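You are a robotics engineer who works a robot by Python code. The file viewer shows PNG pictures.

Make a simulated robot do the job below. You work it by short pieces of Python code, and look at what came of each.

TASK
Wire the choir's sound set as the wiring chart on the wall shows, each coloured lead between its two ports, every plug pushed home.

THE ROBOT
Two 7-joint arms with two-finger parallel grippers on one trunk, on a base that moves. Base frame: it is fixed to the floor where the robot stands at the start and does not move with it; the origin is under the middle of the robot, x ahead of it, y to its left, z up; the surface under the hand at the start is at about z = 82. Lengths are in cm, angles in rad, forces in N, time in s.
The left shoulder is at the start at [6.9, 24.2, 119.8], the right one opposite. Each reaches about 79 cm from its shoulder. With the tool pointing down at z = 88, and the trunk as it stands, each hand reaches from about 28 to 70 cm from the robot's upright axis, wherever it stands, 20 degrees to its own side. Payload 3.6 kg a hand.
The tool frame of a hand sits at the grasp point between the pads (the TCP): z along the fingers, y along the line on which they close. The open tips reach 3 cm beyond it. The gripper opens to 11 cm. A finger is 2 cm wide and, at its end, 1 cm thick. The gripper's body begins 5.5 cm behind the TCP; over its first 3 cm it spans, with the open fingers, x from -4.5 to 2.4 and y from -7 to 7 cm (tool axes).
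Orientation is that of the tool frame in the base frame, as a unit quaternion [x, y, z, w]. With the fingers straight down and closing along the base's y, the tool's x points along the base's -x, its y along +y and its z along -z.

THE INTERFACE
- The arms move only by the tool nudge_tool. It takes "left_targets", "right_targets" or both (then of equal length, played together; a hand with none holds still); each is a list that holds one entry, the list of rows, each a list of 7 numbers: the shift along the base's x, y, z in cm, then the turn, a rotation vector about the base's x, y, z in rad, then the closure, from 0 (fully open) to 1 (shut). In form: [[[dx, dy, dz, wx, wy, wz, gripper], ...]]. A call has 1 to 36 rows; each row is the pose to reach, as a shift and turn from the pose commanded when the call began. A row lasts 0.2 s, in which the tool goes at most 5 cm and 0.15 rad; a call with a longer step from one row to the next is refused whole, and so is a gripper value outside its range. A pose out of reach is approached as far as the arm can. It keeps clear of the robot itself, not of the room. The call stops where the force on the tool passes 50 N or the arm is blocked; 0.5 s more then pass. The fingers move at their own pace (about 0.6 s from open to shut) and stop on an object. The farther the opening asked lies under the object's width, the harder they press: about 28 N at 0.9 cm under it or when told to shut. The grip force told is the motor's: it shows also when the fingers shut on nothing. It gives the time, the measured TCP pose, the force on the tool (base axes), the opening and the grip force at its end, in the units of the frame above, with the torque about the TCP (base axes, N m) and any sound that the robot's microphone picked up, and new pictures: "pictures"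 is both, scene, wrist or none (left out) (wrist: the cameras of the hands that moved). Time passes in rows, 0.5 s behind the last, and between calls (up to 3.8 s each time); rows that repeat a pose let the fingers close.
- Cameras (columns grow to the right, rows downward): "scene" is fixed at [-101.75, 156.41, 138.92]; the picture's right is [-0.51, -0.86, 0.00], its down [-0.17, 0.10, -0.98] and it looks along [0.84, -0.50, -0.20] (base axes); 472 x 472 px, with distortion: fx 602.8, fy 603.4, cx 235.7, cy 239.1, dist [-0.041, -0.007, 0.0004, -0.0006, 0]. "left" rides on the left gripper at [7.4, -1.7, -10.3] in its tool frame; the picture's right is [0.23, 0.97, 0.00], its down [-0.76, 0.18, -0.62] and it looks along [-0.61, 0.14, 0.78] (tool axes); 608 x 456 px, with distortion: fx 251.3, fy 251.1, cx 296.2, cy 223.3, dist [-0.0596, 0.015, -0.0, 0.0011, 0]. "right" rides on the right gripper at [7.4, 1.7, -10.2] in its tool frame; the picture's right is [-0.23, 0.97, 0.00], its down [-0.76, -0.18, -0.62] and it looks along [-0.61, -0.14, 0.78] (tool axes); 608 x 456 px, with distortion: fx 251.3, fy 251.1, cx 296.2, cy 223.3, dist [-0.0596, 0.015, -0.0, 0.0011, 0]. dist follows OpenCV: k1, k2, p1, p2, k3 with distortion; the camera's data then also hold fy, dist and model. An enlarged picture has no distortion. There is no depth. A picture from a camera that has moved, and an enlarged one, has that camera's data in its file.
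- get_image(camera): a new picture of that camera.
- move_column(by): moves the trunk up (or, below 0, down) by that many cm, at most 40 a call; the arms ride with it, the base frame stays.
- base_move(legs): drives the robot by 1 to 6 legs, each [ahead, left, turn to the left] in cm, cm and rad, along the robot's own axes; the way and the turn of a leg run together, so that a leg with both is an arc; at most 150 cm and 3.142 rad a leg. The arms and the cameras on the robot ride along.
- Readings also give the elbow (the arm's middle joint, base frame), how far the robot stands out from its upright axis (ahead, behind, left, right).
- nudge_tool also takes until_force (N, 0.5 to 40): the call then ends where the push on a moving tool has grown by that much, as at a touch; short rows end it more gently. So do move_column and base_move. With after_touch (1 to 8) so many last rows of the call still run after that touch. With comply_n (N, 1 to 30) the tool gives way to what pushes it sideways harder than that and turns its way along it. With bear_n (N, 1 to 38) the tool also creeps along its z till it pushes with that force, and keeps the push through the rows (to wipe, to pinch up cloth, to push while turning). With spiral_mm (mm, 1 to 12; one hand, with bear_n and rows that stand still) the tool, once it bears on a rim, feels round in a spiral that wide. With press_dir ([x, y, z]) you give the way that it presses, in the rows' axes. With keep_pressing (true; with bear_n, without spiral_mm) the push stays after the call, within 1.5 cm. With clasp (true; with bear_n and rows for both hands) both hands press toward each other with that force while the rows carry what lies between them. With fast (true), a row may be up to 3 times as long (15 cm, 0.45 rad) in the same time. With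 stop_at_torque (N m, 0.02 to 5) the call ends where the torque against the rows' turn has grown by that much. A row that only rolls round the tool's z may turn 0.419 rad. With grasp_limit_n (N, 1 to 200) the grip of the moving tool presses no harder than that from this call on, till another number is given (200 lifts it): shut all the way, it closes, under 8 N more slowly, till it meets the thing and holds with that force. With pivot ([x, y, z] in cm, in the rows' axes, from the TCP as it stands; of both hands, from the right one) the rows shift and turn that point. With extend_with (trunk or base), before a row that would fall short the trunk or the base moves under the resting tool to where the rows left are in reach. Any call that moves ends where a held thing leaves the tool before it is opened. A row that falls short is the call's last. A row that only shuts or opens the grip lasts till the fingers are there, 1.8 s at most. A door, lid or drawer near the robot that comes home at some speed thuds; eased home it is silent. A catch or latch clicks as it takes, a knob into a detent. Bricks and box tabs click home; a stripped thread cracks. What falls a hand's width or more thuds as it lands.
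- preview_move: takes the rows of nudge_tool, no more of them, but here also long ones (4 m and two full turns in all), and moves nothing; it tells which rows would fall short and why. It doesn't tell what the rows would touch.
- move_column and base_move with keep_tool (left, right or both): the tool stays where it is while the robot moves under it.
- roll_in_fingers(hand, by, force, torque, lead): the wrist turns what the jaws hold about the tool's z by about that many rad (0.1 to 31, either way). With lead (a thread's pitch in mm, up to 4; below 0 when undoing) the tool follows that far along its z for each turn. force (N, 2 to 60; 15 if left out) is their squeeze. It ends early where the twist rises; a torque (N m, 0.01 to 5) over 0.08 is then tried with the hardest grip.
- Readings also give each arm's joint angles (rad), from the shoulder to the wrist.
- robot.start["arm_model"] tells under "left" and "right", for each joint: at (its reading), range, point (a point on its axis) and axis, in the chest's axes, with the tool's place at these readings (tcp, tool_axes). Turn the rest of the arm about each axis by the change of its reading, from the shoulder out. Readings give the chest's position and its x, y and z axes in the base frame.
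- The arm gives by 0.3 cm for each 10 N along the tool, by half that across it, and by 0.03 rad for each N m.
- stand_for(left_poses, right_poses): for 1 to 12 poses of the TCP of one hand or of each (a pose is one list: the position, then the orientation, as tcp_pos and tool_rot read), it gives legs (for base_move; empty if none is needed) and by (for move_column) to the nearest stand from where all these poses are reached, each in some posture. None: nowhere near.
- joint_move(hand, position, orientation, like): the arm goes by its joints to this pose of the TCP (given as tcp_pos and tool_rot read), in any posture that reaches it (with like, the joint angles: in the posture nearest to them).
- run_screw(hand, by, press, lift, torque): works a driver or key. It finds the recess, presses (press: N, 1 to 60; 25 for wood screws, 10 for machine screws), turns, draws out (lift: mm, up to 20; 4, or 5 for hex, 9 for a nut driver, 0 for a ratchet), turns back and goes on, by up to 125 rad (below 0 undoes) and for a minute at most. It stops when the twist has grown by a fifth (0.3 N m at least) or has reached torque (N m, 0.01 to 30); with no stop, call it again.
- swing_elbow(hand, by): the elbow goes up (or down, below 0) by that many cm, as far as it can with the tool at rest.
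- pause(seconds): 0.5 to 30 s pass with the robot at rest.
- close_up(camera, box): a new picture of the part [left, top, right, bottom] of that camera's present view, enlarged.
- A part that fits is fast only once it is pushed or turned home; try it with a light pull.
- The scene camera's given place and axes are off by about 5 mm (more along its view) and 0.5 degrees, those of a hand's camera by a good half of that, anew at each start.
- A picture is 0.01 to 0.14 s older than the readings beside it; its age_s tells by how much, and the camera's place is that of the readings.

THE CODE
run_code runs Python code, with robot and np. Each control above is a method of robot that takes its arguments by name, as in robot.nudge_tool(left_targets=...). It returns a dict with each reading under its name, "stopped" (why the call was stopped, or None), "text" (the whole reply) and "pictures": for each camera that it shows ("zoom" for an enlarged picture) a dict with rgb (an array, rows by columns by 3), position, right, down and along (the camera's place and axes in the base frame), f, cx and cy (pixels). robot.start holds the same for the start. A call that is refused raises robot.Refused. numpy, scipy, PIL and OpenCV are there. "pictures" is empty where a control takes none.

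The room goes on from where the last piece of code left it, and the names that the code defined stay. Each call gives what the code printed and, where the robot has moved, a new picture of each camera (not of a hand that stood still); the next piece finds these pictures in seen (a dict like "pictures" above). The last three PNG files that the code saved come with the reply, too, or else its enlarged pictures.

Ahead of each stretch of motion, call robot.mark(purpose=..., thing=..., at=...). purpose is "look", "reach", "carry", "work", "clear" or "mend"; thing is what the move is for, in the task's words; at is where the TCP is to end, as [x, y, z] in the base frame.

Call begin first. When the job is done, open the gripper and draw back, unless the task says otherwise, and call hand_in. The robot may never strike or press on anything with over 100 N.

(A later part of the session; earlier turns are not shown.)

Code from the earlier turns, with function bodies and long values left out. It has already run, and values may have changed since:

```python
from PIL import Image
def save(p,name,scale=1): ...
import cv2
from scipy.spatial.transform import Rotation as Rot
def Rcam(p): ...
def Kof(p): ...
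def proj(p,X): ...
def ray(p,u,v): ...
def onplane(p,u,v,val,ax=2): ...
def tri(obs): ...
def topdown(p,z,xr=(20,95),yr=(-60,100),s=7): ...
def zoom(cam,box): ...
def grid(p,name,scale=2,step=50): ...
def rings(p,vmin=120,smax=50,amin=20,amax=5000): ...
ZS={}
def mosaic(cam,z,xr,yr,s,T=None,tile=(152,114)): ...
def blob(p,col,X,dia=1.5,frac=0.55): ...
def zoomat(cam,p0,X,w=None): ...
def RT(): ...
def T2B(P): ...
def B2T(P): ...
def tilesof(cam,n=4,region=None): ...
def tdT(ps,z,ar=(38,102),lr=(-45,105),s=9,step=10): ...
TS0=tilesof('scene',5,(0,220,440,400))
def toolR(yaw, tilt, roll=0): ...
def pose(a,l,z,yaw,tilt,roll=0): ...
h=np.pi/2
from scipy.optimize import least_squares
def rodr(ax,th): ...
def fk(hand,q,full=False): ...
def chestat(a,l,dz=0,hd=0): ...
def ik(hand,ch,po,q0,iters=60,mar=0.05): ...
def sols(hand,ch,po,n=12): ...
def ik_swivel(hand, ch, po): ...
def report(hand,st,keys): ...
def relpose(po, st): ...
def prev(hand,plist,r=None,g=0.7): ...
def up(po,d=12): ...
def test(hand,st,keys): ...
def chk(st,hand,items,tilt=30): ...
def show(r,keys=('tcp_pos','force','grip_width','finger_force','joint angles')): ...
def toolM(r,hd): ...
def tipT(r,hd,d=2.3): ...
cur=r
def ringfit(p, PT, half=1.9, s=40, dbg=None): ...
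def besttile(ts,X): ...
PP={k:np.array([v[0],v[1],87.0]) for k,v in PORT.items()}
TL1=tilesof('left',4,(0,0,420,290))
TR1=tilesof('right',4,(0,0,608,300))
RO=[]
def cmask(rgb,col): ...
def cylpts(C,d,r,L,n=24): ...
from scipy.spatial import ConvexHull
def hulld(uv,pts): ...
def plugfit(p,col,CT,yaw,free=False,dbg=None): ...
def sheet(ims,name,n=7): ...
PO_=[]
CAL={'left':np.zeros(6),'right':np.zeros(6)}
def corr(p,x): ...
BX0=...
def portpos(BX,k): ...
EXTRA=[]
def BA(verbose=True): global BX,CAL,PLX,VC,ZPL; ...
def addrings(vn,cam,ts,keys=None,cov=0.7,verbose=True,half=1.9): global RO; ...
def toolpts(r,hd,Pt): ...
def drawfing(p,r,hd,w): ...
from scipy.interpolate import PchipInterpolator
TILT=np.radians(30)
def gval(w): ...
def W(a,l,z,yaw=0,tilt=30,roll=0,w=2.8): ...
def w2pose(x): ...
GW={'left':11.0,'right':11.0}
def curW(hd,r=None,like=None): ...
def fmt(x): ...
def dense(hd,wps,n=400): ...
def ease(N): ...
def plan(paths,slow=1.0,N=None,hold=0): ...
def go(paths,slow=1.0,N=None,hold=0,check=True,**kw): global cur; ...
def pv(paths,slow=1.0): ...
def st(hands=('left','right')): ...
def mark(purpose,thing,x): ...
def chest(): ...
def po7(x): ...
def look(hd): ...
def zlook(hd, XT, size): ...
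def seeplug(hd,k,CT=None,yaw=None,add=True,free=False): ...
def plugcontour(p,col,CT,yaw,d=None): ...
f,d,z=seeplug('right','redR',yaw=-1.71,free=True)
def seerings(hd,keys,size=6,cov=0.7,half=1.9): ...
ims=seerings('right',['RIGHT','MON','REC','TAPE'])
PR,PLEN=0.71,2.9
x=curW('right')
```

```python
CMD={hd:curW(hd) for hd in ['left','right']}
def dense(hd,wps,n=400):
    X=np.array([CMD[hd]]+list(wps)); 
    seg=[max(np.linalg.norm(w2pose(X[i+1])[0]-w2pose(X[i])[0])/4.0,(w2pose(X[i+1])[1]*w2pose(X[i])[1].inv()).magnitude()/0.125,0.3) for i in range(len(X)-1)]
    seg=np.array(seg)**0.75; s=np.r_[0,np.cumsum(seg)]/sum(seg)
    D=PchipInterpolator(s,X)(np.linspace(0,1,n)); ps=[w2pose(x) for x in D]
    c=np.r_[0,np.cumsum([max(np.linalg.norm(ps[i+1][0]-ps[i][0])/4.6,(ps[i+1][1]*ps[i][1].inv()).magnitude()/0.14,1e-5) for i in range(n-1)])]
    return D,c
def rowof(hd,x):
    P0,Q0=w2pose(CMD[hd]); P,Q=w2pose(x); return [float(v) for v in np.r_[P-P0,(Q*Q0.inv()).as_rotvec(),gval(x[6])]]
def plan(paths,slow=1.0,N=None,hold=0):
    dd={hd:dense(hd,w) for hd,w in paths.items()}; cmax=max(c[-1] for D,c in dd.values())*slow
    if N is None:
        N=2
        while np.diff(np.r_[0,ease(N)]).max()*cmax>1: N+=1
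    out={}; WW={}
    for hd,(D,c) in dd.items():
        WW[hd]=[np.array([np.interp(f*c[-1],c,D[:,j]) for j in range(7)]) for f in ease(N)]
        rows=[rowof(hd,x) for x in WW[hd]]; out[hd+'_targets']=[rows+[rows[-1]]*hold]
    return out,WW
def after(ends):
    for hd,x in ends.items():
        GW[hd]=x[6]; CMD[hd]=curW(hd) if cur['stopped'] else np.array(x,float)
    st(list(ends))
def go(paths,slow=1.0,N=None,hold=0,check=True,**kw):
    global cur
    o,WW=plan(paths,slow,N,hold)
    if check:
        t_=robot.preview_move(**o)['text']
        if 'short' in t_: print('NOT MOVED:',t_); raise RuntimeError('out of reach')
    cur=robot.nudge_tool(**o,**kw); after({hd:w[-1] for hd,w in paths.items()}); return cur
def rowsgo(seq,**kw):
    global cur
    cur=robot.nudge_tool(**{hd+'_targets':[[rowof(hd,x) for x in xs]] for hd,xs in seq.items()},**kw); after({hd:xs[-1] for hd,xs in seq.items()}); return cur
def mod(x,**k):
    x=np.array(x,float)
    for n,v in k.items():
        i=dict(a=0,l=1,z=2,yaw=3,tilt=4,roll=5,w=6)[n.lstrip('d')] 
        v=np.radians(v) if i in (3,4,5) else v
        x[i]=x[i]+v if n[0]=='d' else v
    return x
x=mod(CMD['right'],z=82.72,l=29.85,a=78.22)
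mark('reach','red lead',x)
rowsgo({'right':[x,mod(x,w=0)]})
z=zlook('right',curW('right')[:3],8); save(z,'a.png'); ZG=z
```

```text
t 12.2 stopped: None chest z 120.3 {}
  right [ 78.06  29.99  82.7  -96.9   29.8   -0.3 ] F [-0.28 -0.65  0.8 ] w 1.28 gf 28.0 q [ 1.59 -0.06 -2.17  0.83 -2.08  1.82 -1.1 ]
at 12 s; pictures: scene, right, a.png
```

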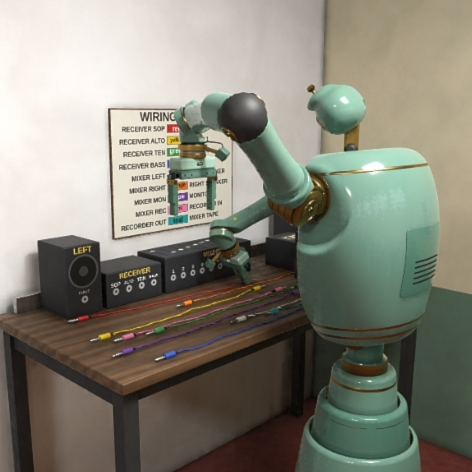

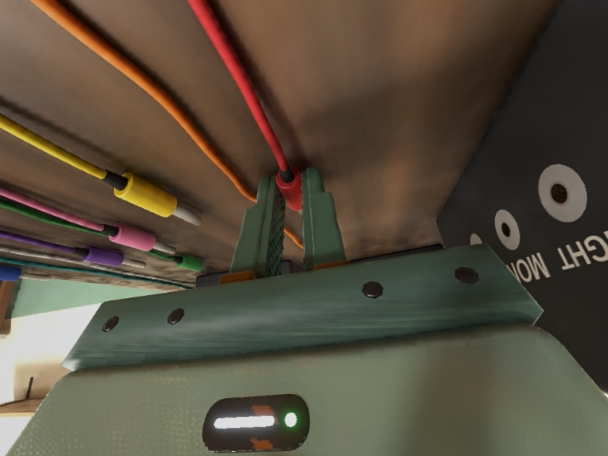

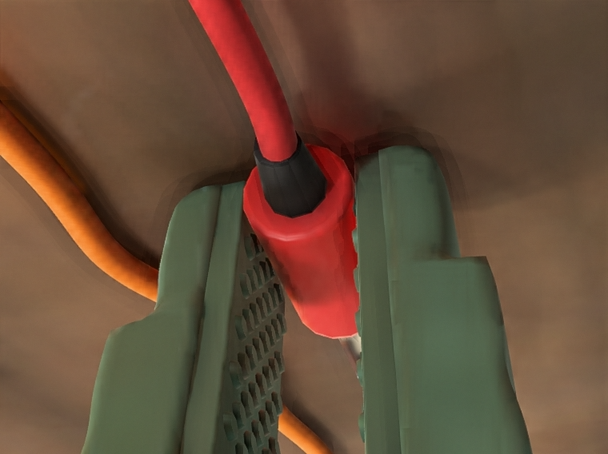

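```python
import inspect
ZPRI=(82.73,0.04)
src=None
def BA(verbose=True):
    global CAL,BX,PLX,ZPL,VC
    views=sorted({o['view'] for o in RO+PO_}); pk=sorted({o['k'] for o in PO_}); bk=list(BX0)
    init={}
    for o in PO_: init[o['k']]=B2T(onplane(o['p'],*o['uv'],82.75))[:2]
    x0=np.r_[CAL['left'],CAL['right'],np.zeros(6*len(views)),82.75,np.ravel([init[k] for k in pk]),np.ravel([BX[k] for k in bk]),87]
    def un(x):
        c={'left':x[:6],'right':x[6:12]}; i=12; v={n:x[i+6*j:i+6*j+6] for j,n in enumerate(views)}; i+=6*len(views)
        z=x[i]; i+=1; pl={k:np.r_[x[i+2*j:i+2*j+2],z] for j,k in enumerate(pk)}; i+=2*len(pk)
        bx={k:x[i+5*j:i+5*j+5] for j,k in enumerate(bk)}; return c,v,z,pl,bx,x[-1]
    allo=RO+PO_
    RC_=np.array([Rcam(corr(o['p'],np.zeros(6))) for o in allo]); PC=np.array([o['p']['position'] for o in allo],float)
    dn=np.array([Rcam(o['p'])@ray(o['p'],*o['uv']) for o in allo]); dn=dn[:,:2]/dn[:,2:]
    sig=np.array([o.get('sig',0.0006) for o in RO]+[o.get('sig',0.0015) for o in PO_])
    def res(x):
        c,v,z,pl,bx,zp=un(x)
        X=T2B(np.array([portpos(bx,o['k']) for o in RO]+[pl[o['k']] for o in PO_])); D=np.array([c[o['cam']]+v[o['view']] for o in allo])
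        Xc=Rot.from_rotvec(D[:,3:]).apply(np.einsum('nij,nj->ni',RC_,X-PC)-D[:,:3])
        e=((Xc[:,:2]/Xc[:,2:]-dn)/sig[:,None]).ravel()
        pr=[c[k]/np.r_[[0.25]*3,[0.005]*3] for k in c]+[v[n]/np.r_[[0.03]*3,[0.001]*3] for n in views]
        pr+=[(bx[k]-BX0[k])/[3,3,3,0.5,0.02] for k in bk]+[[(bx[k][2]-zp)/0.05 for k in bk]]+[[(z-ZPRI[0])/ZPRI[1]]]
        pr+=[[(portpos(bx,k)[ax]-val)/sg for k,ax,val,sg in EXTRA]]
        return np.r_[e,np.concatenate(pr)]
    s=least_squares(res,x0,loss='soft_l1',f_scale=2,x_scale='jac',max_nfev=30); CAL,VC,ZPL,PLX,BX,zp=un(s.x)
    sd=un(np.sqrt(np.diag(np.linalg.inv(s.jac.T@s.jac))))
    if verbose:
        e=s.fun[:2*len(allo)]; print('rms ring',np.sqrt(np.mean(e[:2*len(RO)]**2)).round(2),'plug',np.sqrt(np.mean(e[2*len(RO):]**2)).round(2),'zplug',ZPL.round(3),sd[2].round(3))
        for k in CAL: print(k,CAL[k][:3],CAL[k][3:]*1000,'sd',sd[0][k][:3],sd[0][k][3:]*1000)
        for k in bk: print(k,BX[k][:4],round(BX[k][4],4),'sd',sd[4][k][:3])
    for k in PP: PP[k]=portpos(BX,k)
seerings('right',['RIGHT','MON']); BA()
GRASP_R0=dict(cur); 
x=W(61,28,110,-72,w=0)
mark('carry','red lead',x)
go({'right':[mod(CMD['right'],z=88,da=-0.5),W(70,28.5,101,-85,w=0),x]},slow=1.2)
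save(zoom('scene',[40,240,200,400]),'a.png',1.5); save(zlook('right',curW('right')[:3],8),'b.png')
```

```text
right12.2 RIGHT [ 0.    0.13 -0.05] 1.049 0.94
rms ring 0.21 plug 0.41 zplug 82.738 0.039
left [ 0.11 -0.01  0.07] [ 5.16  0.21 -5.45] sd [0.09 0.12 0.08] [2.17 1.13 1.39]
right [ 0.11 -0.16  0.3 ] [ 6.1  -0.69 -3.92] sd [0.07 0.06 0.07] [1.52 1.09 1.23]
LS [88.81 86.8  86.95  0.  ] 0.0 sd [0.11 0.14 0.08]
RC [88.7  76.   86.95  4.81] -0.001 sd [0.16 0.16 0.08]
MX [88.64 53.48 86.95  4.3 ] -0.0051 sd [0.07 0.08 0.06]
RE [76.73 -0.49 86.96  6.03] 0.0184 sd [0.08 0.06 0.07]
RS [ 88.3  -19.3   86.95   0.  ] -0.0 sd [3.   3.   0.08]
MO [56.63  6.87 86.94  0.  ] 0.0 sd [0.06 0.06 0.08]
t 15.1 stopped: None chest z 120.1 {}
  right [ 60.89  28.11 110.02 -72.19  29.62  -0.17] F [ 0.81  0.3  -0.2 ] w 1.28 gf 28.3 q [ 2.38  0.35 -1.93  2.09 -1.92  2.1  -1.04]
at 15 s; pictures: scene, right, a.png, b.png
```

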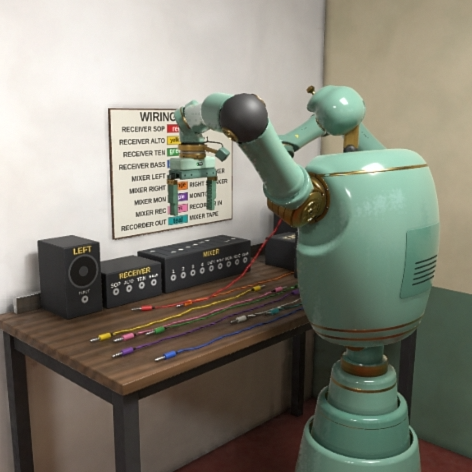

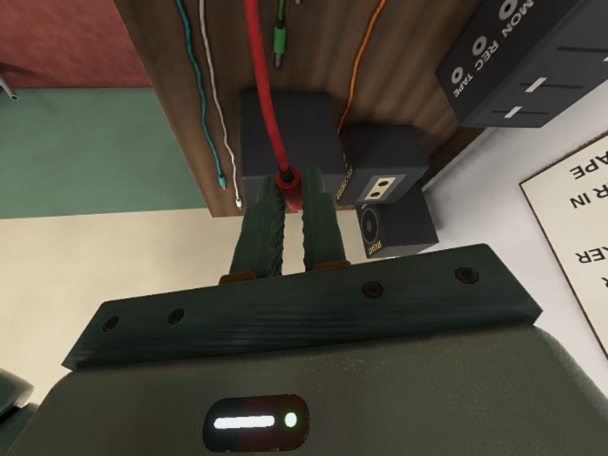

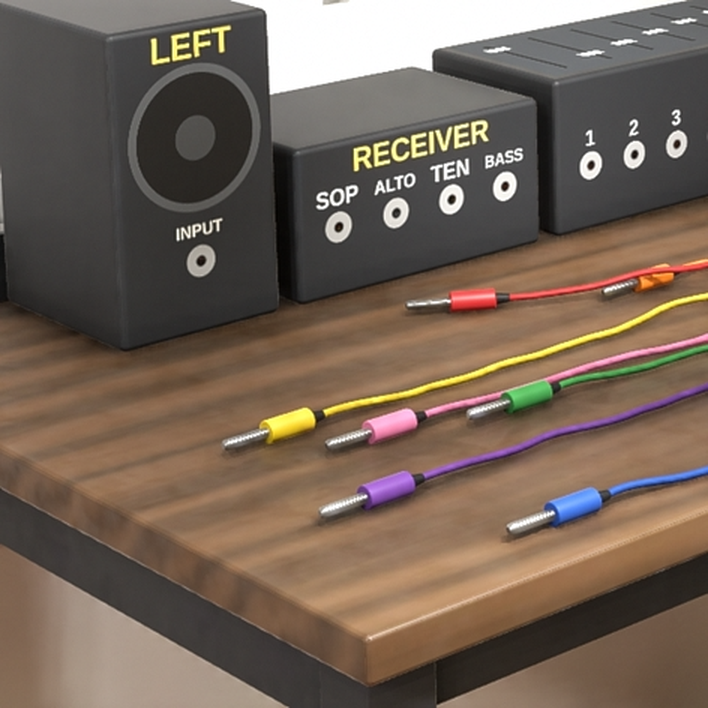

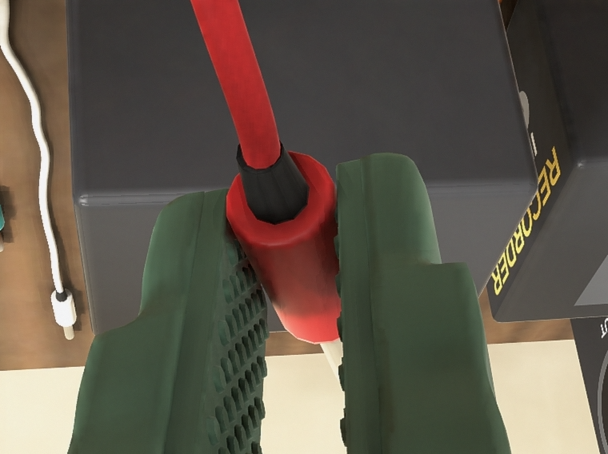

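```python
obs=[]
for k,(z,i) in dict(LS=('l',0),SOP=('r',0),ALTO=('r',1),TEN=('r',2),BASS=('r',3),M1=('m1',0),M3=('m1',2),LEFT=('m1',4),REC=('m1',7),MONI=('mon',0)).items():
    obs.append((ZS[z],T2B(PP[k]),np.array(rings(ZS[z])[i][:2]),1))
for k in ['yellowL','pinkL','greenL','purpleL','blueL','blueR','tealR','tealL']:
    p=besttile(TS0,T2B(PLX[k])); f=plugfit(p,k[:-1],PLX[k]+[0,1,0],h if k[-1]=='L' else -h)
    if f: obs.append((p,T2B(PLX[k]),f['uv'],2))
s=least_squares(lambda x:np.r_[np.concatenate([(proj(corr(p,x),X)[0]-uv)/sg for p,X,uv,sg in obs]),x/np.r_[[1]*3,[0.01]*3]],np.zeros(6),loss='soft_l1'); CAL['scene']=s.x; print(s.x[:3],s.x[3:]*1000,np.abs(s.fun).max())
Image.fromarray(tdT([corr(p,CAL['left']) for p in tilesof('left',4,(0,0,420,290))],ZPL,ar=(55,95),lr=(20,105),s=12)).save('a.png')
fs,d,z=seeplug('scene','redL',[79,74,0],1.2,add=False); sheet([d],'b.png',1)
```

```text
[-0.6  -0.46  0.45] [ 0.19 -8.26  6.22] 0.826448938666386
redL seen [79.17 72.28 82.74] yaw 51.6 rms 0.281 [] expected [79.   74.   82.74]
at 15 s; pictures: a.png, b.png
```

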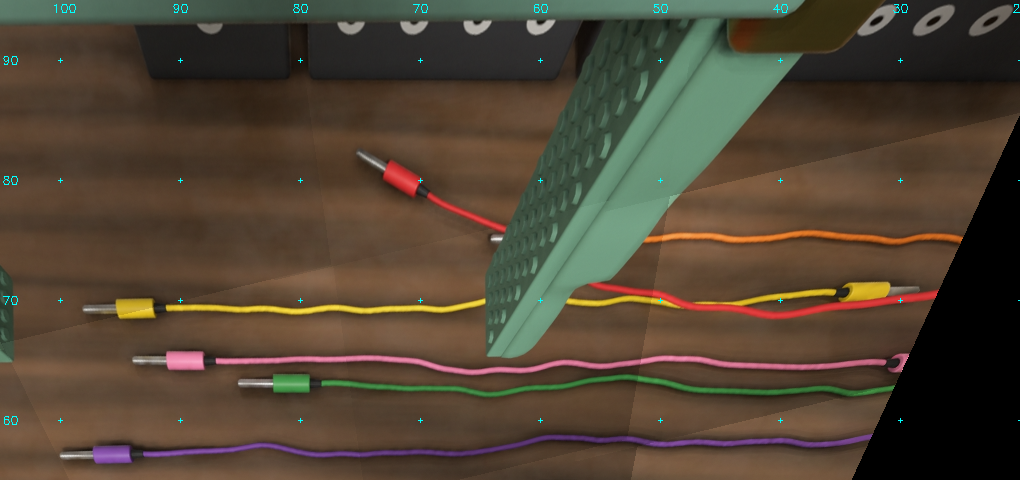

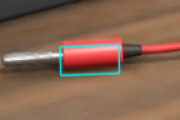

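```python
fl,d,z=seeplug('left','redL',[80.2,71.6,0],1.0,add=False)
xh=W(70,68,104,50,w=11)
q0=np.array(cur['left_joint angles']); ch=chest()
for o in ik_swivel('left',ch,po7(xh)):
    if o[1][5]>0 and 100<=o[0]<=130:
        print(o[0],o[1],o[2].min().round(2),B2T(o[3]))
        print(np.array([B2T(ch[0]+ch[1]@fk('left',q0+(o[1]-q0)*s_)[0]) for s_ in np.linspace(0,1,9)]).T)
```

```text
redL seen [80.14 71.52 82.74] yaw 58.8 rms 0.039 [] expected [80.2  71.6  82.74]
100 [ 1.94  0.76 -1.74  2.12 -2.66  2.24 -1.78] 0.21 [ 53.12  86.75 125.09]
[[ 49.98  60.43  68.78  71.91  69.15  63.54  60.68  63.55  69.06]
 [ 80.07  84.64  85.    78.81  68.08  59.05  57.2   61.77  66.85]
 [119.01 119.19 123.62 128.69 129.08 122.06 111.24 104.61 106.53]]
110 [ 2.13  0.72 -1.96  2.12 -2.44  2.   -1.6 ] 0.39 [ 52.54  85.88 129.26]
[[ 49.98  59.84  68.28  72.45  70.77  65.05  60.91  62.88  69.06]
 [ 80.07  84.84  85.52  79.62  68.52  58.08  54.77  59.58  66.85]
 [119.01 118.67 122.13 126.95 128.51 123.15 112.68 104.91 106.53]]
110 [-1.01  2.42  1.18  2.12 -2.44  2.   -1.6 ] 0.14 [ 52.54  85.88 129.26]
[[ 49.98  61.62  71.12  73.94  69.58  63.17  60.85  64.01  69.07]
 [ 80.07  81.39  76.05  64.91  54.93  52.24  56.46  62.6   66.86]
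 [119.01 121.12 126.07 128.61 125.34 117.73 110.2  106.35 106.53]]
120 [ 2.3   0.65 -2.16  2.12 -2.25  1.78 -1.47] 0.39 [ 51.83  84.3  133.19]
[[ 49.98  59.36  67.92  72.97  72.22  66.47  61.27  62.45  69.06]
 [ 80.07  84.95  85.66  79.78  68.26  56.72  52.36  57.5   66.85]
 [119.01 118.14 120.67 125.14 127.58 123.64 113.62 105.06 106.53]]
120 [-0.84  2.49  0.98  2.12 -2.25  1.78 -1.47] 0.08 [ 51.83  84.3  133.19]
[[ 49.98  60.93  70.32  74.26  71.54  65.67  62.29  64.13  69.07]
 [ 80.07  82.07  78.09  68.1   57.85  53.68  56.67  62.61  66.86]
 [119.01 121.04 125.88 128.68 125.92 118.6  110.92 106.59 106.53]]
130 [ 2.44  0.56 -2.34  2.12 -2.09  1.58 -1.36] 0.23 [ 51.01  82.07 136.77]
[[ 49.98  58.96  67.68  73.49  73.5   67.72  61.65  62.17  69.06]
 [ 80.07  84.95  85.49  79.35  67.37  55.    49.93  55.54  66.85]
 [119.01 117.6  119.23 123.29 126.38 123.62 114.08 105.   106.53]]
at 15 s; pictures: 249_zoom.png
```

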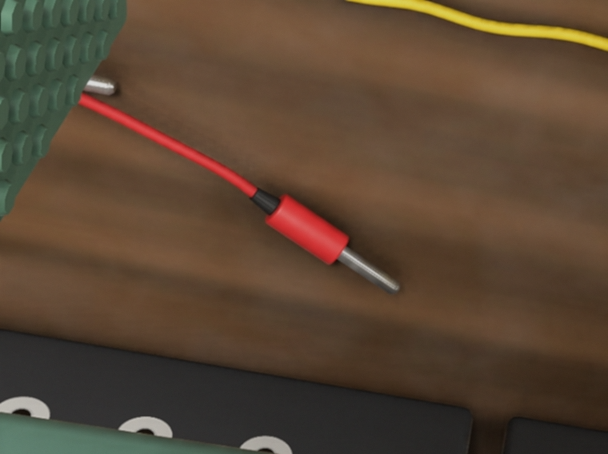

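```python
xh=W(73,75,103,52,w=11); xp=W(80.14,71.5,87.5,58.5)
like=[o[1] for o in ik_swivel('left',chest(),po7(xh)) if o[1][5]>0 and o[0]==110 and o[1][0]>0][0]
mark('reach','red lead',xp)
P7=po7(xh); cur=robot.joint_move(hand='left',position=P7[:3],orientation=P7[3:],like=[float(v) for v in like]); after({'left':xh}); CMD['left']=curW('left')
go({'left':[W(78.5,72,94,57,w=4),xp]})
f,d,z=seeplug('left','redL',[80.14,71.5,0],1.02,add=False); sheet([d],'b.png',1)
ims=seerings('left',['LS','SOP','ALTO','TEN','BASS']); sheet(ims,'a.png',5)
```

```text
t 21.5 stopped: None chest z 120.13 {}
  left [ 73.15  74.98 102.94  52.14  30.1   -0.02] F [-0.16 -0.58 -0.5 ] w 11.01 gf 0.1 q [ 2.21  0.84 -2.13  2.01 -2.4   1.82 -1.68]
t 23.6 stopped: None chest z 120.13 {}
  left [79.92 71.38 87.6  58.25 29.8   0.17] F [0.49 0.28 0.2 ] w 2.76 gf 0.1 q [ 1.77  0.54 -2.1   1.54 -2.46  1.59 -1.46]
redL seen [80.15 71.6  82.74] yaw 59.0 rms 0.011 [] expected [80.14 71.5  82.74]
left23.6 LS [0.   0.1  0.15] 1.066 1.0
left23.6 SOP [0.   0.01 0.17] 1.058 0.72
left23.6 ALTO [0.   0.06 0.15] 1.059 1.0
left23.6 TEN [0.   0.09 0.14] 1.055 1.0
at 24 s; pictures: scene, left, b.png, a.png
```

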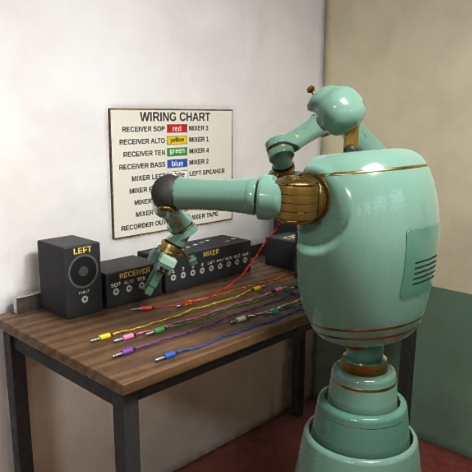

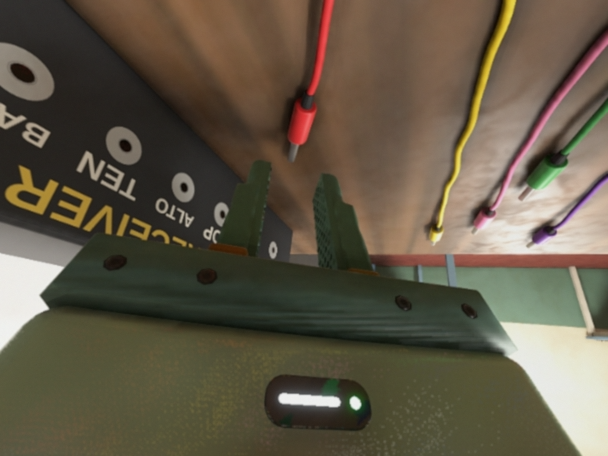

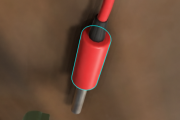

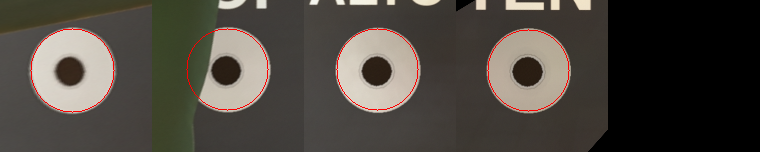

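```python
GRASP={}
def grab(tg):
    # tg: hand -> W pose of the plug; comes down and shuts
    o,WW=plan({hd:[x] for hd,x in tg.items()},slow=1.6)
    rowsgo({hd:WW[hd]+[tg[hd],mod(tg[hd],w=0)] for hd in tg})
    for hd in tg: GRASP[hd]=dict(cur)
x=W(80.15,71.6,82.72,59); mark('reach','red lead',x)
grab({'left':x})
BA()
def inhand(hd,col,dbg=None,prior=None):
    # plug pose in the tool frame from the hand camera: centre offset (along, side, up), pitch, yaw, relative to the nominal grasp
    x=curW(hd); z=corr(zlook(hd,x[:3],7),CAL[hd]); Rt=toolM(cur,hd); tl=TILT
    U=Rt@np.array([-np.cos(tl),0,np.sin(tl)]); Y=Rt[:,1]; Z=np.cross(U,Y); G=T2B(x[:3])
    pts,sc=plugcontour(z,col,x[:3],0,U)
    # keep only points not hidden by the finger nearer the camera
    sg=1 if hd=='right' else -1; hw=cur[hd+'_grip_width']/2
    fing=proj(z,toolpts(cur,hd,[[a,sg*b,c] for a in (-1,1) for b in (hw-0.08,hw+1) for c in (-2,3.05)]))
    pts=pts[hulld(fing,pts)>0]
    def geo(v):
        d=U*np.cos(v[3])+Z*np.sin(v[3])+Y*v[4]; return G+U*v[0]+Y*v[1]+Z*v[2],d/np.linalg.norm(d)
    def mdl(v): return proj(z,cylpts(*geo(v),PR,PLEN,48))
    pr=np.zeros(5) if prior is None else prior
    s=least_squares(lambda v:np.r_[(hulld(mdl(v),pts)+0.5)/sc/0.03*np.sqrt(20/len(pts)),(v-pr)/[0.3,0.15,0.1,0.06,0.01]],pr,loss='soft_l1')
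    v=s.x; C,d=geo(v); tip=C+d*(PLEN/2+PIN); rms=np.sqrt(np.mean((hulld(mdl(v),pts)+0.5)**2))/sc
    if dbg is not None:
        im=z['rgb'].copy(); cv2.polylines(im,[cv2.convexHull((mdl(v)*16).astype(np.int32))],True,(0,255,255),1,cv2.LINE_AA,4)
        cv2.polylines(im,[(proj(z,cylpts(C,d,PR,PLEN,48)[48:])*16).astype(np.int32)],True,(0,255,255),1,cv2.LINE_AA,4)
        cv2.polylines(im,[cv2.convexHull((proj(z,cylpts(C+d*(PLEN+PIN)/2,d,0.31,PIN))*16).astype(np.int32))],True,(255,255,0),1,cv2.LINE_AA,4)
        for u in pts.astype(int): im[u[1],u[0]]=[255,255,255]
        dbg.append(im)
    print(hd,'in hand: along/side/up',v[:3],'pitch/yaw deg',np.degrees(v[3:]),'rms',rms.round(3),'tip rel',np.array([U,Y,Z])@(tip-G))
    return v
PIN=2.6
d=[]; vl=inhand('left','red',d); vr=inhand('right','red',d); sheet(d,'a.png',2)
```

```text
t 24.8 stopped: None chest z 120.13 {}
  left [79.92 71.52 82.86 58.73 29.75  0.37] F [-0.32 -0.43  0.5 ] w 1.25 gf 28.2 q [ 1.66  0.5  -2.1   1.45 -2.48  1.51 -1.41]
rms ring 0.2 plug 0.42 zplug 82.744 0.039
left [ 0.13 -0.14  0.04] [ 6.71 -0.09 -4.66] sd [0.06 0.08 0.05] [1.39 0.98 1.22]
right [ 0.12 -0.17  0.26] [ 6.52 -1.06 -3.62] sd [0.06 0.06 0.04] [1.39 0.97 1.08]
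LS [88.77 86.84 87.01  0.  ] 0.0 sd [0.07 0.08 0.07]
RC [88.74 76.05 86.98  4.81] -0.0053 sd [0.08 0.1  0.07]
MX [88.64 53.52 86.97  4.3 ] -0.0044 sd [0.06 0.05 0.05]
RE [76.76 -0.46 86.98  6.04] 0.0185 sd [0.07 0.06 0.07]
RS [ 88.3  -19.3   86.98  -0.  ] -0.0 sd [3.   3.   0.08]
MO [56.63  6.89 86.97  0.  ] 0.0 sd [0.06 0.05 0.07]
left in hand: along/side/up [ 0.1  -0.15 -0.23] pitch/yaw deg [-1.5 -0.7] rms 0.015 tip rel [ 4.15 -0.2  -0.34]
right in hand: along/side/up [ 0.75 -0.25 -0.16] pitch/yaw deg [ 0.33 -0.14] rms 0.077 tip rel [ 4.8  -0.26 -0.14]
at 25 s; pictures: scene, left, a.png
```

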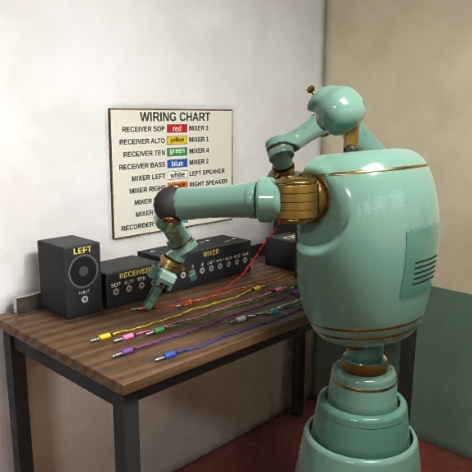

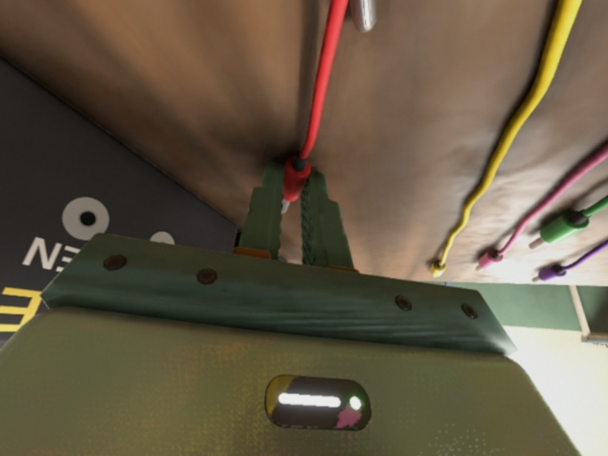

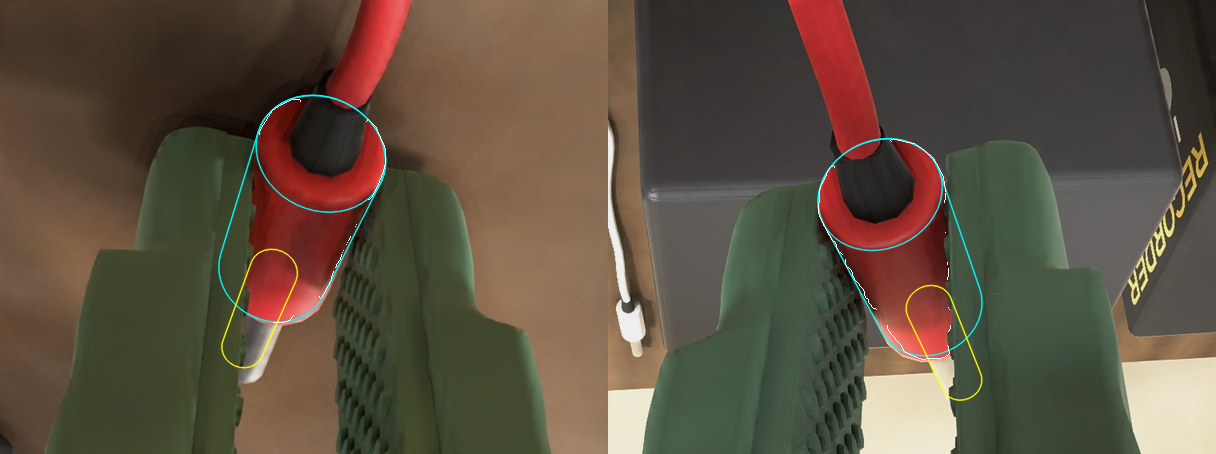

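```python
ims=[]
for ts,cam,k in [(TL1,'left','yellowL'),(TL1,'left','pinkL'),(TR1,'right','pinkR'),(TR1,'right','redR')]:
    c=PLX[k]; ims.append(tdT(corr(besttile(ts,T2B(c)),CAL[cam]),ZPL,ar=(c[0]-1.5,c[0]+1.5),lr=(c[1]-6,c[1]+6),s=80,step=1000)[:240,:960])
    for i in range(13): cv2.line(ims[-1],(80*i,0),(80*i,25),(0,255,255),1)
Image.fromarray(np.vstack(ims)).save('a.png')
```

```text
at 25 s; pictures: a.png
```

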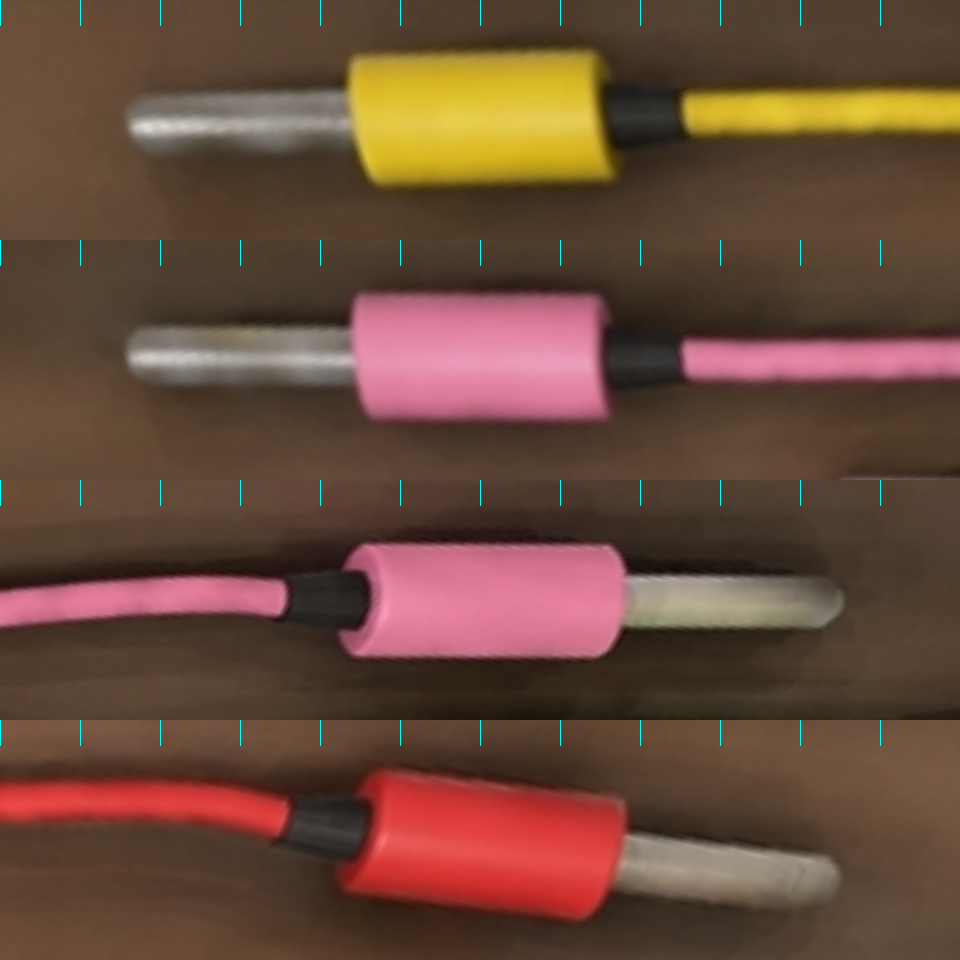

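```python
PR,PLEN,TIP=0.70,2.92,4.48
GRASP['right']=GRASP_R0
IH={}
def inhand(hd,col,dbg=None,loose=False):
    x=curW(hd); z=corr(zlook(hd,x[:3],7),CAL[hd]); Rt=toolM(cur,hd); tl=TILT
    U=Rt@np.array([-np.cos(tl),0,np.sin(tl)]); Y=Rt[:,1]; Z=np.cross(U,Y); G=T2B(x[:3])
    pts,sc=plugcontour(z,col,x[:3],0,U)
    sg=1 if hd=='right' else -1; hw=cur[hd+'_grip_width']/2
    fing=proj(z,toolpts(cur,hd,[[a,sg*b-0.18,c] for a in (-1,1) for b in (hw-0.16,hw+1) for c in (-2,3.05)]))
    pts=pts[hulld(fing,pts)>0]
    def geo(v):
        d=U*np.cos(v[3])+Z*np.sin(v[3])+Y*v[4]; return G+U*v[0]+Y*v[1]+Z*v[2],d/np.linalg.norm(d)
    def mdl(v): return proj(z,cylpts(*geo(v),PR,PLEN,48))
    g=curW(hd,GRASP[hd]); pr=np.array([0,-0.15,82.72-g[2],TILT-g[4],0]); sig=np.array([0.4,0.15,0.2,0.1,0.02] if loose else [0.4,0.15,0.04,0.012,0.008])
    s=least_squares(lambda v:np.r_[(hulld(mdl(v),pts)+0.5)/sc/0.03*np.sqrt(20/len(pts)),(v-pr)/sig],pr,loss='soft_l1')
    v=s.x; C,d=geo(v); tip=C+d*TIP; rms=np.sqrt(np.mean((hulld(mdl(v),pts)+0.5)**2))/sc
    if dbg is not None:
        im=z['rgb'].copy(); cv2.polylines(im,[cv2.convexHull((mdl(v)*16).astype(np.int32))],True,(0,255,255),1,cv2.LINE_AA,4)
        cv2.polylines(im,[(proj(z,cylpts(C,d,PR,PLEN,48)[48:])*16).astype(np.int32)],True,(0,255,255),1,cv2.LINE_AA,4)
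        pin=np.vstack([cylpts(C+d*2.8,d,0.317,2.6),cylpts(C+d*TIP,d,0.14,0.001)])
        cv2.polylines(im,[cv2.convexHull((proj(z,pin)*16).astype(np.int32))],True,(255,255,0),1,cv2.LINE_AA,4)
        for u in pts.astype(int): im[u[1],u[0]]=[255,255,255]
        dbg.append(im)
    print(hd,'in hand: along/side/up',v[:3],'pitch/yaw deg',np.degrees(v[3:]),'rms',rms.round(3),'tip rel',np.array([U,Y,Z])@(tip-G),'prior up',pr[2].round(2))
    IH[hd]=v; return v
d=[]
for lo in (True,False): vl=inhand('left','red',d,lo); vr=inhand('right','red',d,lo)
sheet(d,'a.png',2)
```

```text
left in hand: along/side/up [ 0.09 -0.16 -0.22] pitch/yaw deg [-1.07 -0.82] rms 0.011 tip rel [ 4.57 -0.22 -0.3 ] prior up -0.14
right in hand: along/side/up [ 0.28 -0.12  0.14] pitch/yaw deg [-1.31  1.57] rms 0.015 tip rel [4.76 0.   0.04] prior up 0.02
left in hand: along/side/up [ 0.03 -0.16 -0.18] pitch/yaw deg [-0.96 -0.68] rms 0.014 tip rel [ 4.51 -0.21 -0.25] prior up -0.14
right in hand: along/side/up [ 0.47 -0.17  0.02] pitch/yaw deg [-0.11  1.04] rms 0.014 tip rel [ 4.95 -0.09  0.01] prior up 0.02
at 25 s; pictures: a.png
```

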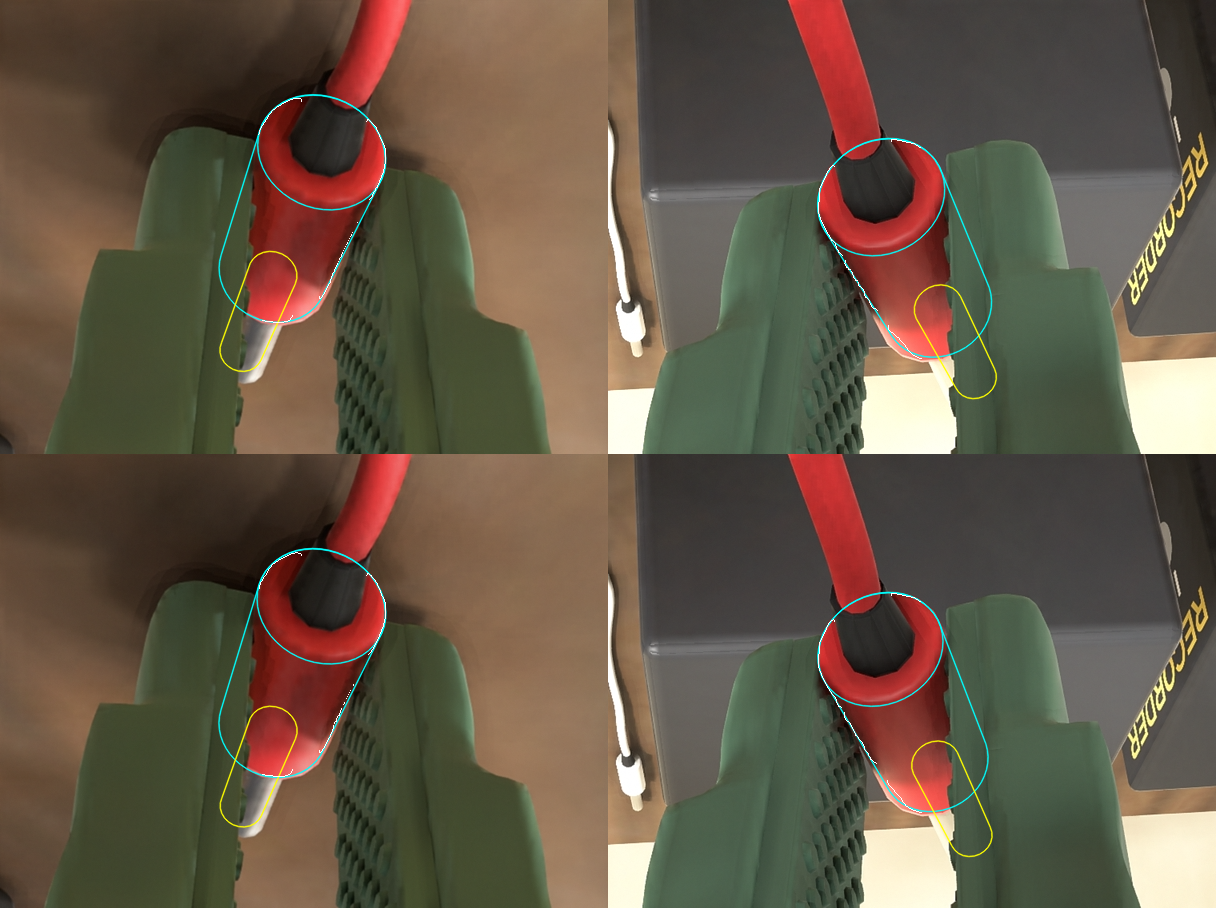

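```python
from scipy.ndimage import map_coordinates
def bodypts(C,d): return np.vstack([cylpts(C,d,0.69,2.84,36),cylpts(C,d,0.62,3.0,36)])
def pinpts(C,d): return np.vstack([cylpts(C+d*2.8,d,0.315,2.6,24),cylpts(C+d*TIP,d,0.16,0.001,24)])
def outline(uv,step=4):
    hv=uv[ConvexHull(uv).vertices]; P=[];N=[]; c=hv.mean(0); cl=np.vstack([hv,hv[:1]]); seg=np.diff(cl,axis=0); ln=np.linalg.norm(seg,axis=1); s=np.r_[0,np.cumsum(ln)]
    for t_ in np.arange(0,s[-1],step):
        i=np.searchsorted(s,t_,'right')-1; p=cl[i]+seg[i]*(t_-s[i])/ln[i]; n=np.array([seg[i][1],-seg[i][0]])/ln[i]
        P.append(p); N.append(n if n@(p-c)>0 else -n)
    return np.array(P),np.array(N)
def edgesearch(lab,P,N,rng_):
    ts=np.arange(-rng_-2,rng_+2.01,0.5); T=np.stack([-N[:,1],N[:,0]],1); prof=0
    for o in (-1.5,0,1.5):
        Q=P[:,None]+N[:,None]*ts[None,:,None]+o*T[:,None]
        prof=prof+np.stack([map_coordinates(lab[...,c],[Q[...,1],Q[...,0]],order=1,mode='nearest') for c in range(3)],-1)/3
    g=np.linalg.norm((prof[:,4:]-prof[:,:-4])*[0.7,1,1],axis=-1); tt=ts[2:-2]
    i=(g*np.exp(-0.5*(tt/(rng_*1.0))**2)).argmax(1); return P+N*tt[i][:,None],g[np.arange(len(P)),i]
def inhand(hd,col,dbg=None,loose=False,init=None):
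    x=curW(hd); z=corr(zlook(hd,x[:3],7),CAL[hd]); Rt=toolM(cur,hd); tl=TILT
    U=Rt@np.array([-np.cos(tl),0,np.sin(tl)]); Y=Rt[:,1]; Z=np.cross(U,Y); G=T2B(x[:3]); sc=z['f']/np.dot(G-z['position'],z['along'])
    sg=1 if hd=='right' else -1; hw=cur[hd+'_grip_width']/2
    fing=proj(z,toolpts(cur,hd,[[a,sg*b-0.18,c] for a in (-1,1) for b in (hw-0.1,hw+1) for c in (-2,3.05)]))
    def geo(v):
        d=U*np.cos(v[3])+Z*np.sin(v[3])+Y*v[4]; return G+U*v[0]+Y*v[1]+Z*v[2],d/np.linalg.norm(d)
    g=curW(hd,GRASP[hd]); pr=np.array([0.1,-0.15,82.72-g[2],TILT-g[4],0]); sig=np.array([0.4,0.15,0.2,0.1,0.02] if loose else [0.4,0.15,0.05,0.02,0.008])
    v=pr.copy()
    if init is not None: v=np.array(init)
    else:
        o=plugcontour(z,col,x[:3],0,U)
        if o is not None:
            pts=o[0]; pts=pts[hulld(fing,pts)>3]
            if len(pts)>20: v=least_squares(lambda v:np.r_[(hulld(proj(z,bodypts(*geo(v))),pts)+0.5)/sc/0.05*np.sqrt(20/len(pts)),(v-pr)/[0.4,0.15,0.04,0.01,0.003]],pr,loss='soft_l1').x
    lab=cv2.GaussianBlur(cv2.cvtColor(z['rgb'],cv2.COLOR_RGB2LAB).astype(np.float32),(0,0),0.7)
    for rg in (14,9,5):
        C,d=geo(v); ub=proj(z,bodypts(C,d)); up_=proj(z,pinpts(C,d)); ur=proj(z,cylpts(C-d*2.6,d,0.48,2.2))
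        P,N=outline(ub); ok=(hulld(fing,P)>2)&(hulld(ur,P)>0); Eb,gb=edgesearch(lab,P[ok],N[ok],rg); Eb=Eb[(gb>8)&(hulld(fing,Eb)>0)]
        P,N=outline(up_,2.5); ok=(hulld(fing,P)>-2)&(hulld(ub,P)>6); Ep=np.zeros((0,2))
        if ok.any(): Ep,gp=edgesearch(lab,P[ok],N[ok],rg); Ep=Ep[(gp>8)&(hulld(fing,Ep)>0)]
        def res(v):
            C,d=geo(v); return np.r_[hulld(proj(z,bodypts(C,d)),Eb)/sc/0.05,hulld(proj(z,pinpts(C,d)),Ep)/sc/0.05 if len(Ep) else [],(v-pr)/sig]
        s=least_squares(res,v,loss='soft_l1',f_scale=0.5); v=s.x
    C,d=geo(v); tip=C+d*TIP; rms=np.median(np.abs(s.fun[:-5]))*0.05
    if dbg is not None:
        im=cv2.resize(z['rgb'],None,fx=1,fy=1)
        cv2.polylines(im,[cv2.convexHull((proj(z,bodypts(C,d))*16).astype(np.int32))],True,(0,255,255),1,cv2.LINE_AA,4)
        cv2.polylines(im,[cv2.convexHull((proj(z,pinpts(C,d))*16).astype(np.int32))],True,(255,255,0),1,cv2.LINE_AA,4)
        for u in np.vstack([Eb,Ep]).round().astype(int): cv2.circle(im,(int(u[0]),int(u[1])),1,(255,255,255),-1)
        dbg.append(im)
    print(hd,'in hand: along/side/up',v[:3],'pitch/yaw deg',np.degrees(v[3:]),'med',rms.round(3),len(Eb),len(Ep),'tip rel',np.array([U,Y,Z])@(tip-G),'prior up',pr[2].round(2))
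    IH[hd]=v; return v
d=[]
for lo in (True,False): vl=inhand('left','red',d,lo); vr=inhand('right','red',d,lo)
sheet(d,'a.png',2)
```

```text
left in hand: along/side/up [ 0.02 -0.14 -0.17] pitch/yaw deg [ 1.16 -0.22] med 0.004 78 24 tip rel [ 4.5  -0.16 -0.08] prior up -0.14
right in hand: along/side/up [ 0.2  -0.16  0.2 ] pitch/yaw deg [ 1.36 -0.12] med 0.003 60 0 tip rel [ 4.68 -0.17  0.3 ] prior up 0.02
left in hand: along/side/up [-0.02 -0.15 -0.14] pitch/yaw deg [ 0.76 -0.15] med 0.004 77 25 tip rel [ 4.46 -0.16 -0.08] prior up -0.14
right in hand: along/side/up [ 0.39 -0.2   0.08] pitch/yaw deg [ 1.96 -0.02] med 0.005 61 0 tip rel [ 4.87 -0.2   0.24] prior up 0.02
at 25 s; pictures: a.png
```

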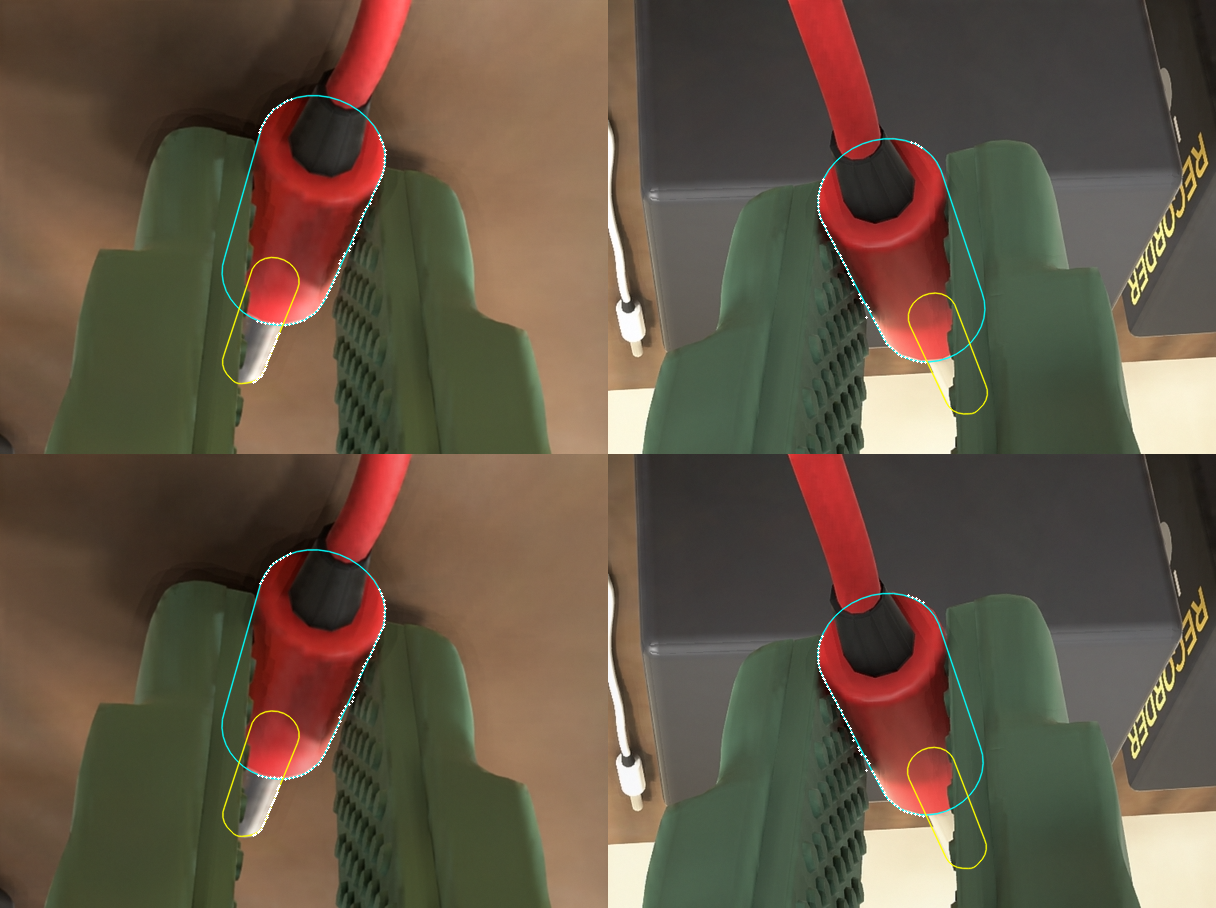

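```python
def tiplocal(v):
    U=np.array([-np.cos(TILT),0,np.sin(TILT)]); Y=np.array([0,1.,0]); Z=np.cross(U,Y); d=U*np.cos(v[3])+Z*np.sin(v[3])+Y*v[4]; d/=np.linalg.norm(d)
    return U*v[0]+Y*v[1]+Z*v[2]+d*TIP,d
def target(hd,PT,gap,roll=0,w=0):
    v=IH[hd]; tl,d=tiplocal(v); x=W(0,0,0,0,np.degrees(TILT-v[3]),roll,w); R=toolR(*x[3:6])
    x[:3]=np.array(PT)-[gap,0,0]-B2T(R@tl); return x
def tipnow(hd):
    tl,d=tiplocal(IH[hd]); R=toolM(cur,hd); return curW(hd)[:3]+B2T(R@tl),B2T(R@d)
inhand('right','red',None,True); inhand('left','red',None,False)
xr=target('right',PP['M3'],1.2,10); xl=target('left',PP['SOP'],1.2,0); print(fmt(xr),fmt(xl))
mark('carry','red lead',xr)
go({'right':[W(68,39,99,-25,30,4,0),mod(xr,da=-4,dz=2.5),xr],'left':[mod(CMD['left'],z=87,da=-1),W(75,75,91,20,30,0,0),mod(xl,da=-3,dz=1),xl]},slow=1.15,hold=1)
d=[]; inhand('right','red',d,True); inhand('left','red',d,True); sheet(d,'a.png',2)
ims=seerings('right',['M1','M2','M3','M4','LEFT'])+seerings('left',['LS','SOP','ALTO','TEN']); sheet(ims,'b.png',7)
print(tipnow('right'),PP['M3']); print(tipnow('left'),PP['SOP'])
```

```text
right in hand: along/side/up [ 0.2  -0.16  0.2 ] pitch/yaw deg [ 1.34 -0.15] med 0.004 62 0 tip rel [ 4.68 -0.17  0.3 ] prior up 0.02
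left in hand: along/side/up [-0.02 -0.15 -0.14] pitch/yaw deg [ 0.76 -0.14] med 0.005 77 25 tip rel [ 4.46 -0.16 -0.08] prior up -0.14
[82.71 45.12 86.81  0.   28.66 10.    0.  ] [83.08 76.21 87.12  0.   29.24  0.    0.  ]
t 28.4 stopped: None chest z 120.22 {}
  right [82.42 45.31 86.72  0.02 28.59  9.7 ] F [-0.18 -0.26 -0.4 ] w 1.28 gf 27.6 q [ 1.72  0.1  -2.08  1.37 -2.29  0.98 -1.77]
  left [83.08 76.25 87.11 -0.1  29.22 -0.04] F [-0.19  0.05  0.2 ] w 1.24 gf 28.3 q [ 1.81  0.87 -2.17  1.6  -2.22  0.82 -2.36]
right in hand: along/side/up [ 0.36 -0.15  0.15] pitch/yaw deg [ 1.79 -0.2 ] med 0.001 59 0 tip rel [ 4.84 -0.16  0.29] prior up 0.02
left in hand: along/side/up [-0.14 -0.19 -0.23] pitch/yaw deg [1.01 0.11] med 0.005 82 19 tip rel [ 4.34 -0.18 -0.15] prior up -0.14
right28.4 M1 [ 0.   -0.03  0.14] 1.049 1.0
right28.4 M2 [0.   0.   0.14] 1.046 1.0
left28.4 LS [ 0.   -0.02 -0.21] 1.066 1.0
left28.4 ALTO [ 0.   -0.06 -0.13] 1.068 1.0
left28.4 TEN [ 0.   -0.05 -0.12] 1.065 1.0
(array([87.27, 45.12, 86.86]), array([ 1.  , -0.  ,  0.01])) [88.6  44.92 86.97]
(array([87.41, 76.06, 86.9 ]), array([1., 0., 0.])) [88.74 76.05 86.98]
at 28 s; pictures: scene, right, left, a.png, b.png
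```

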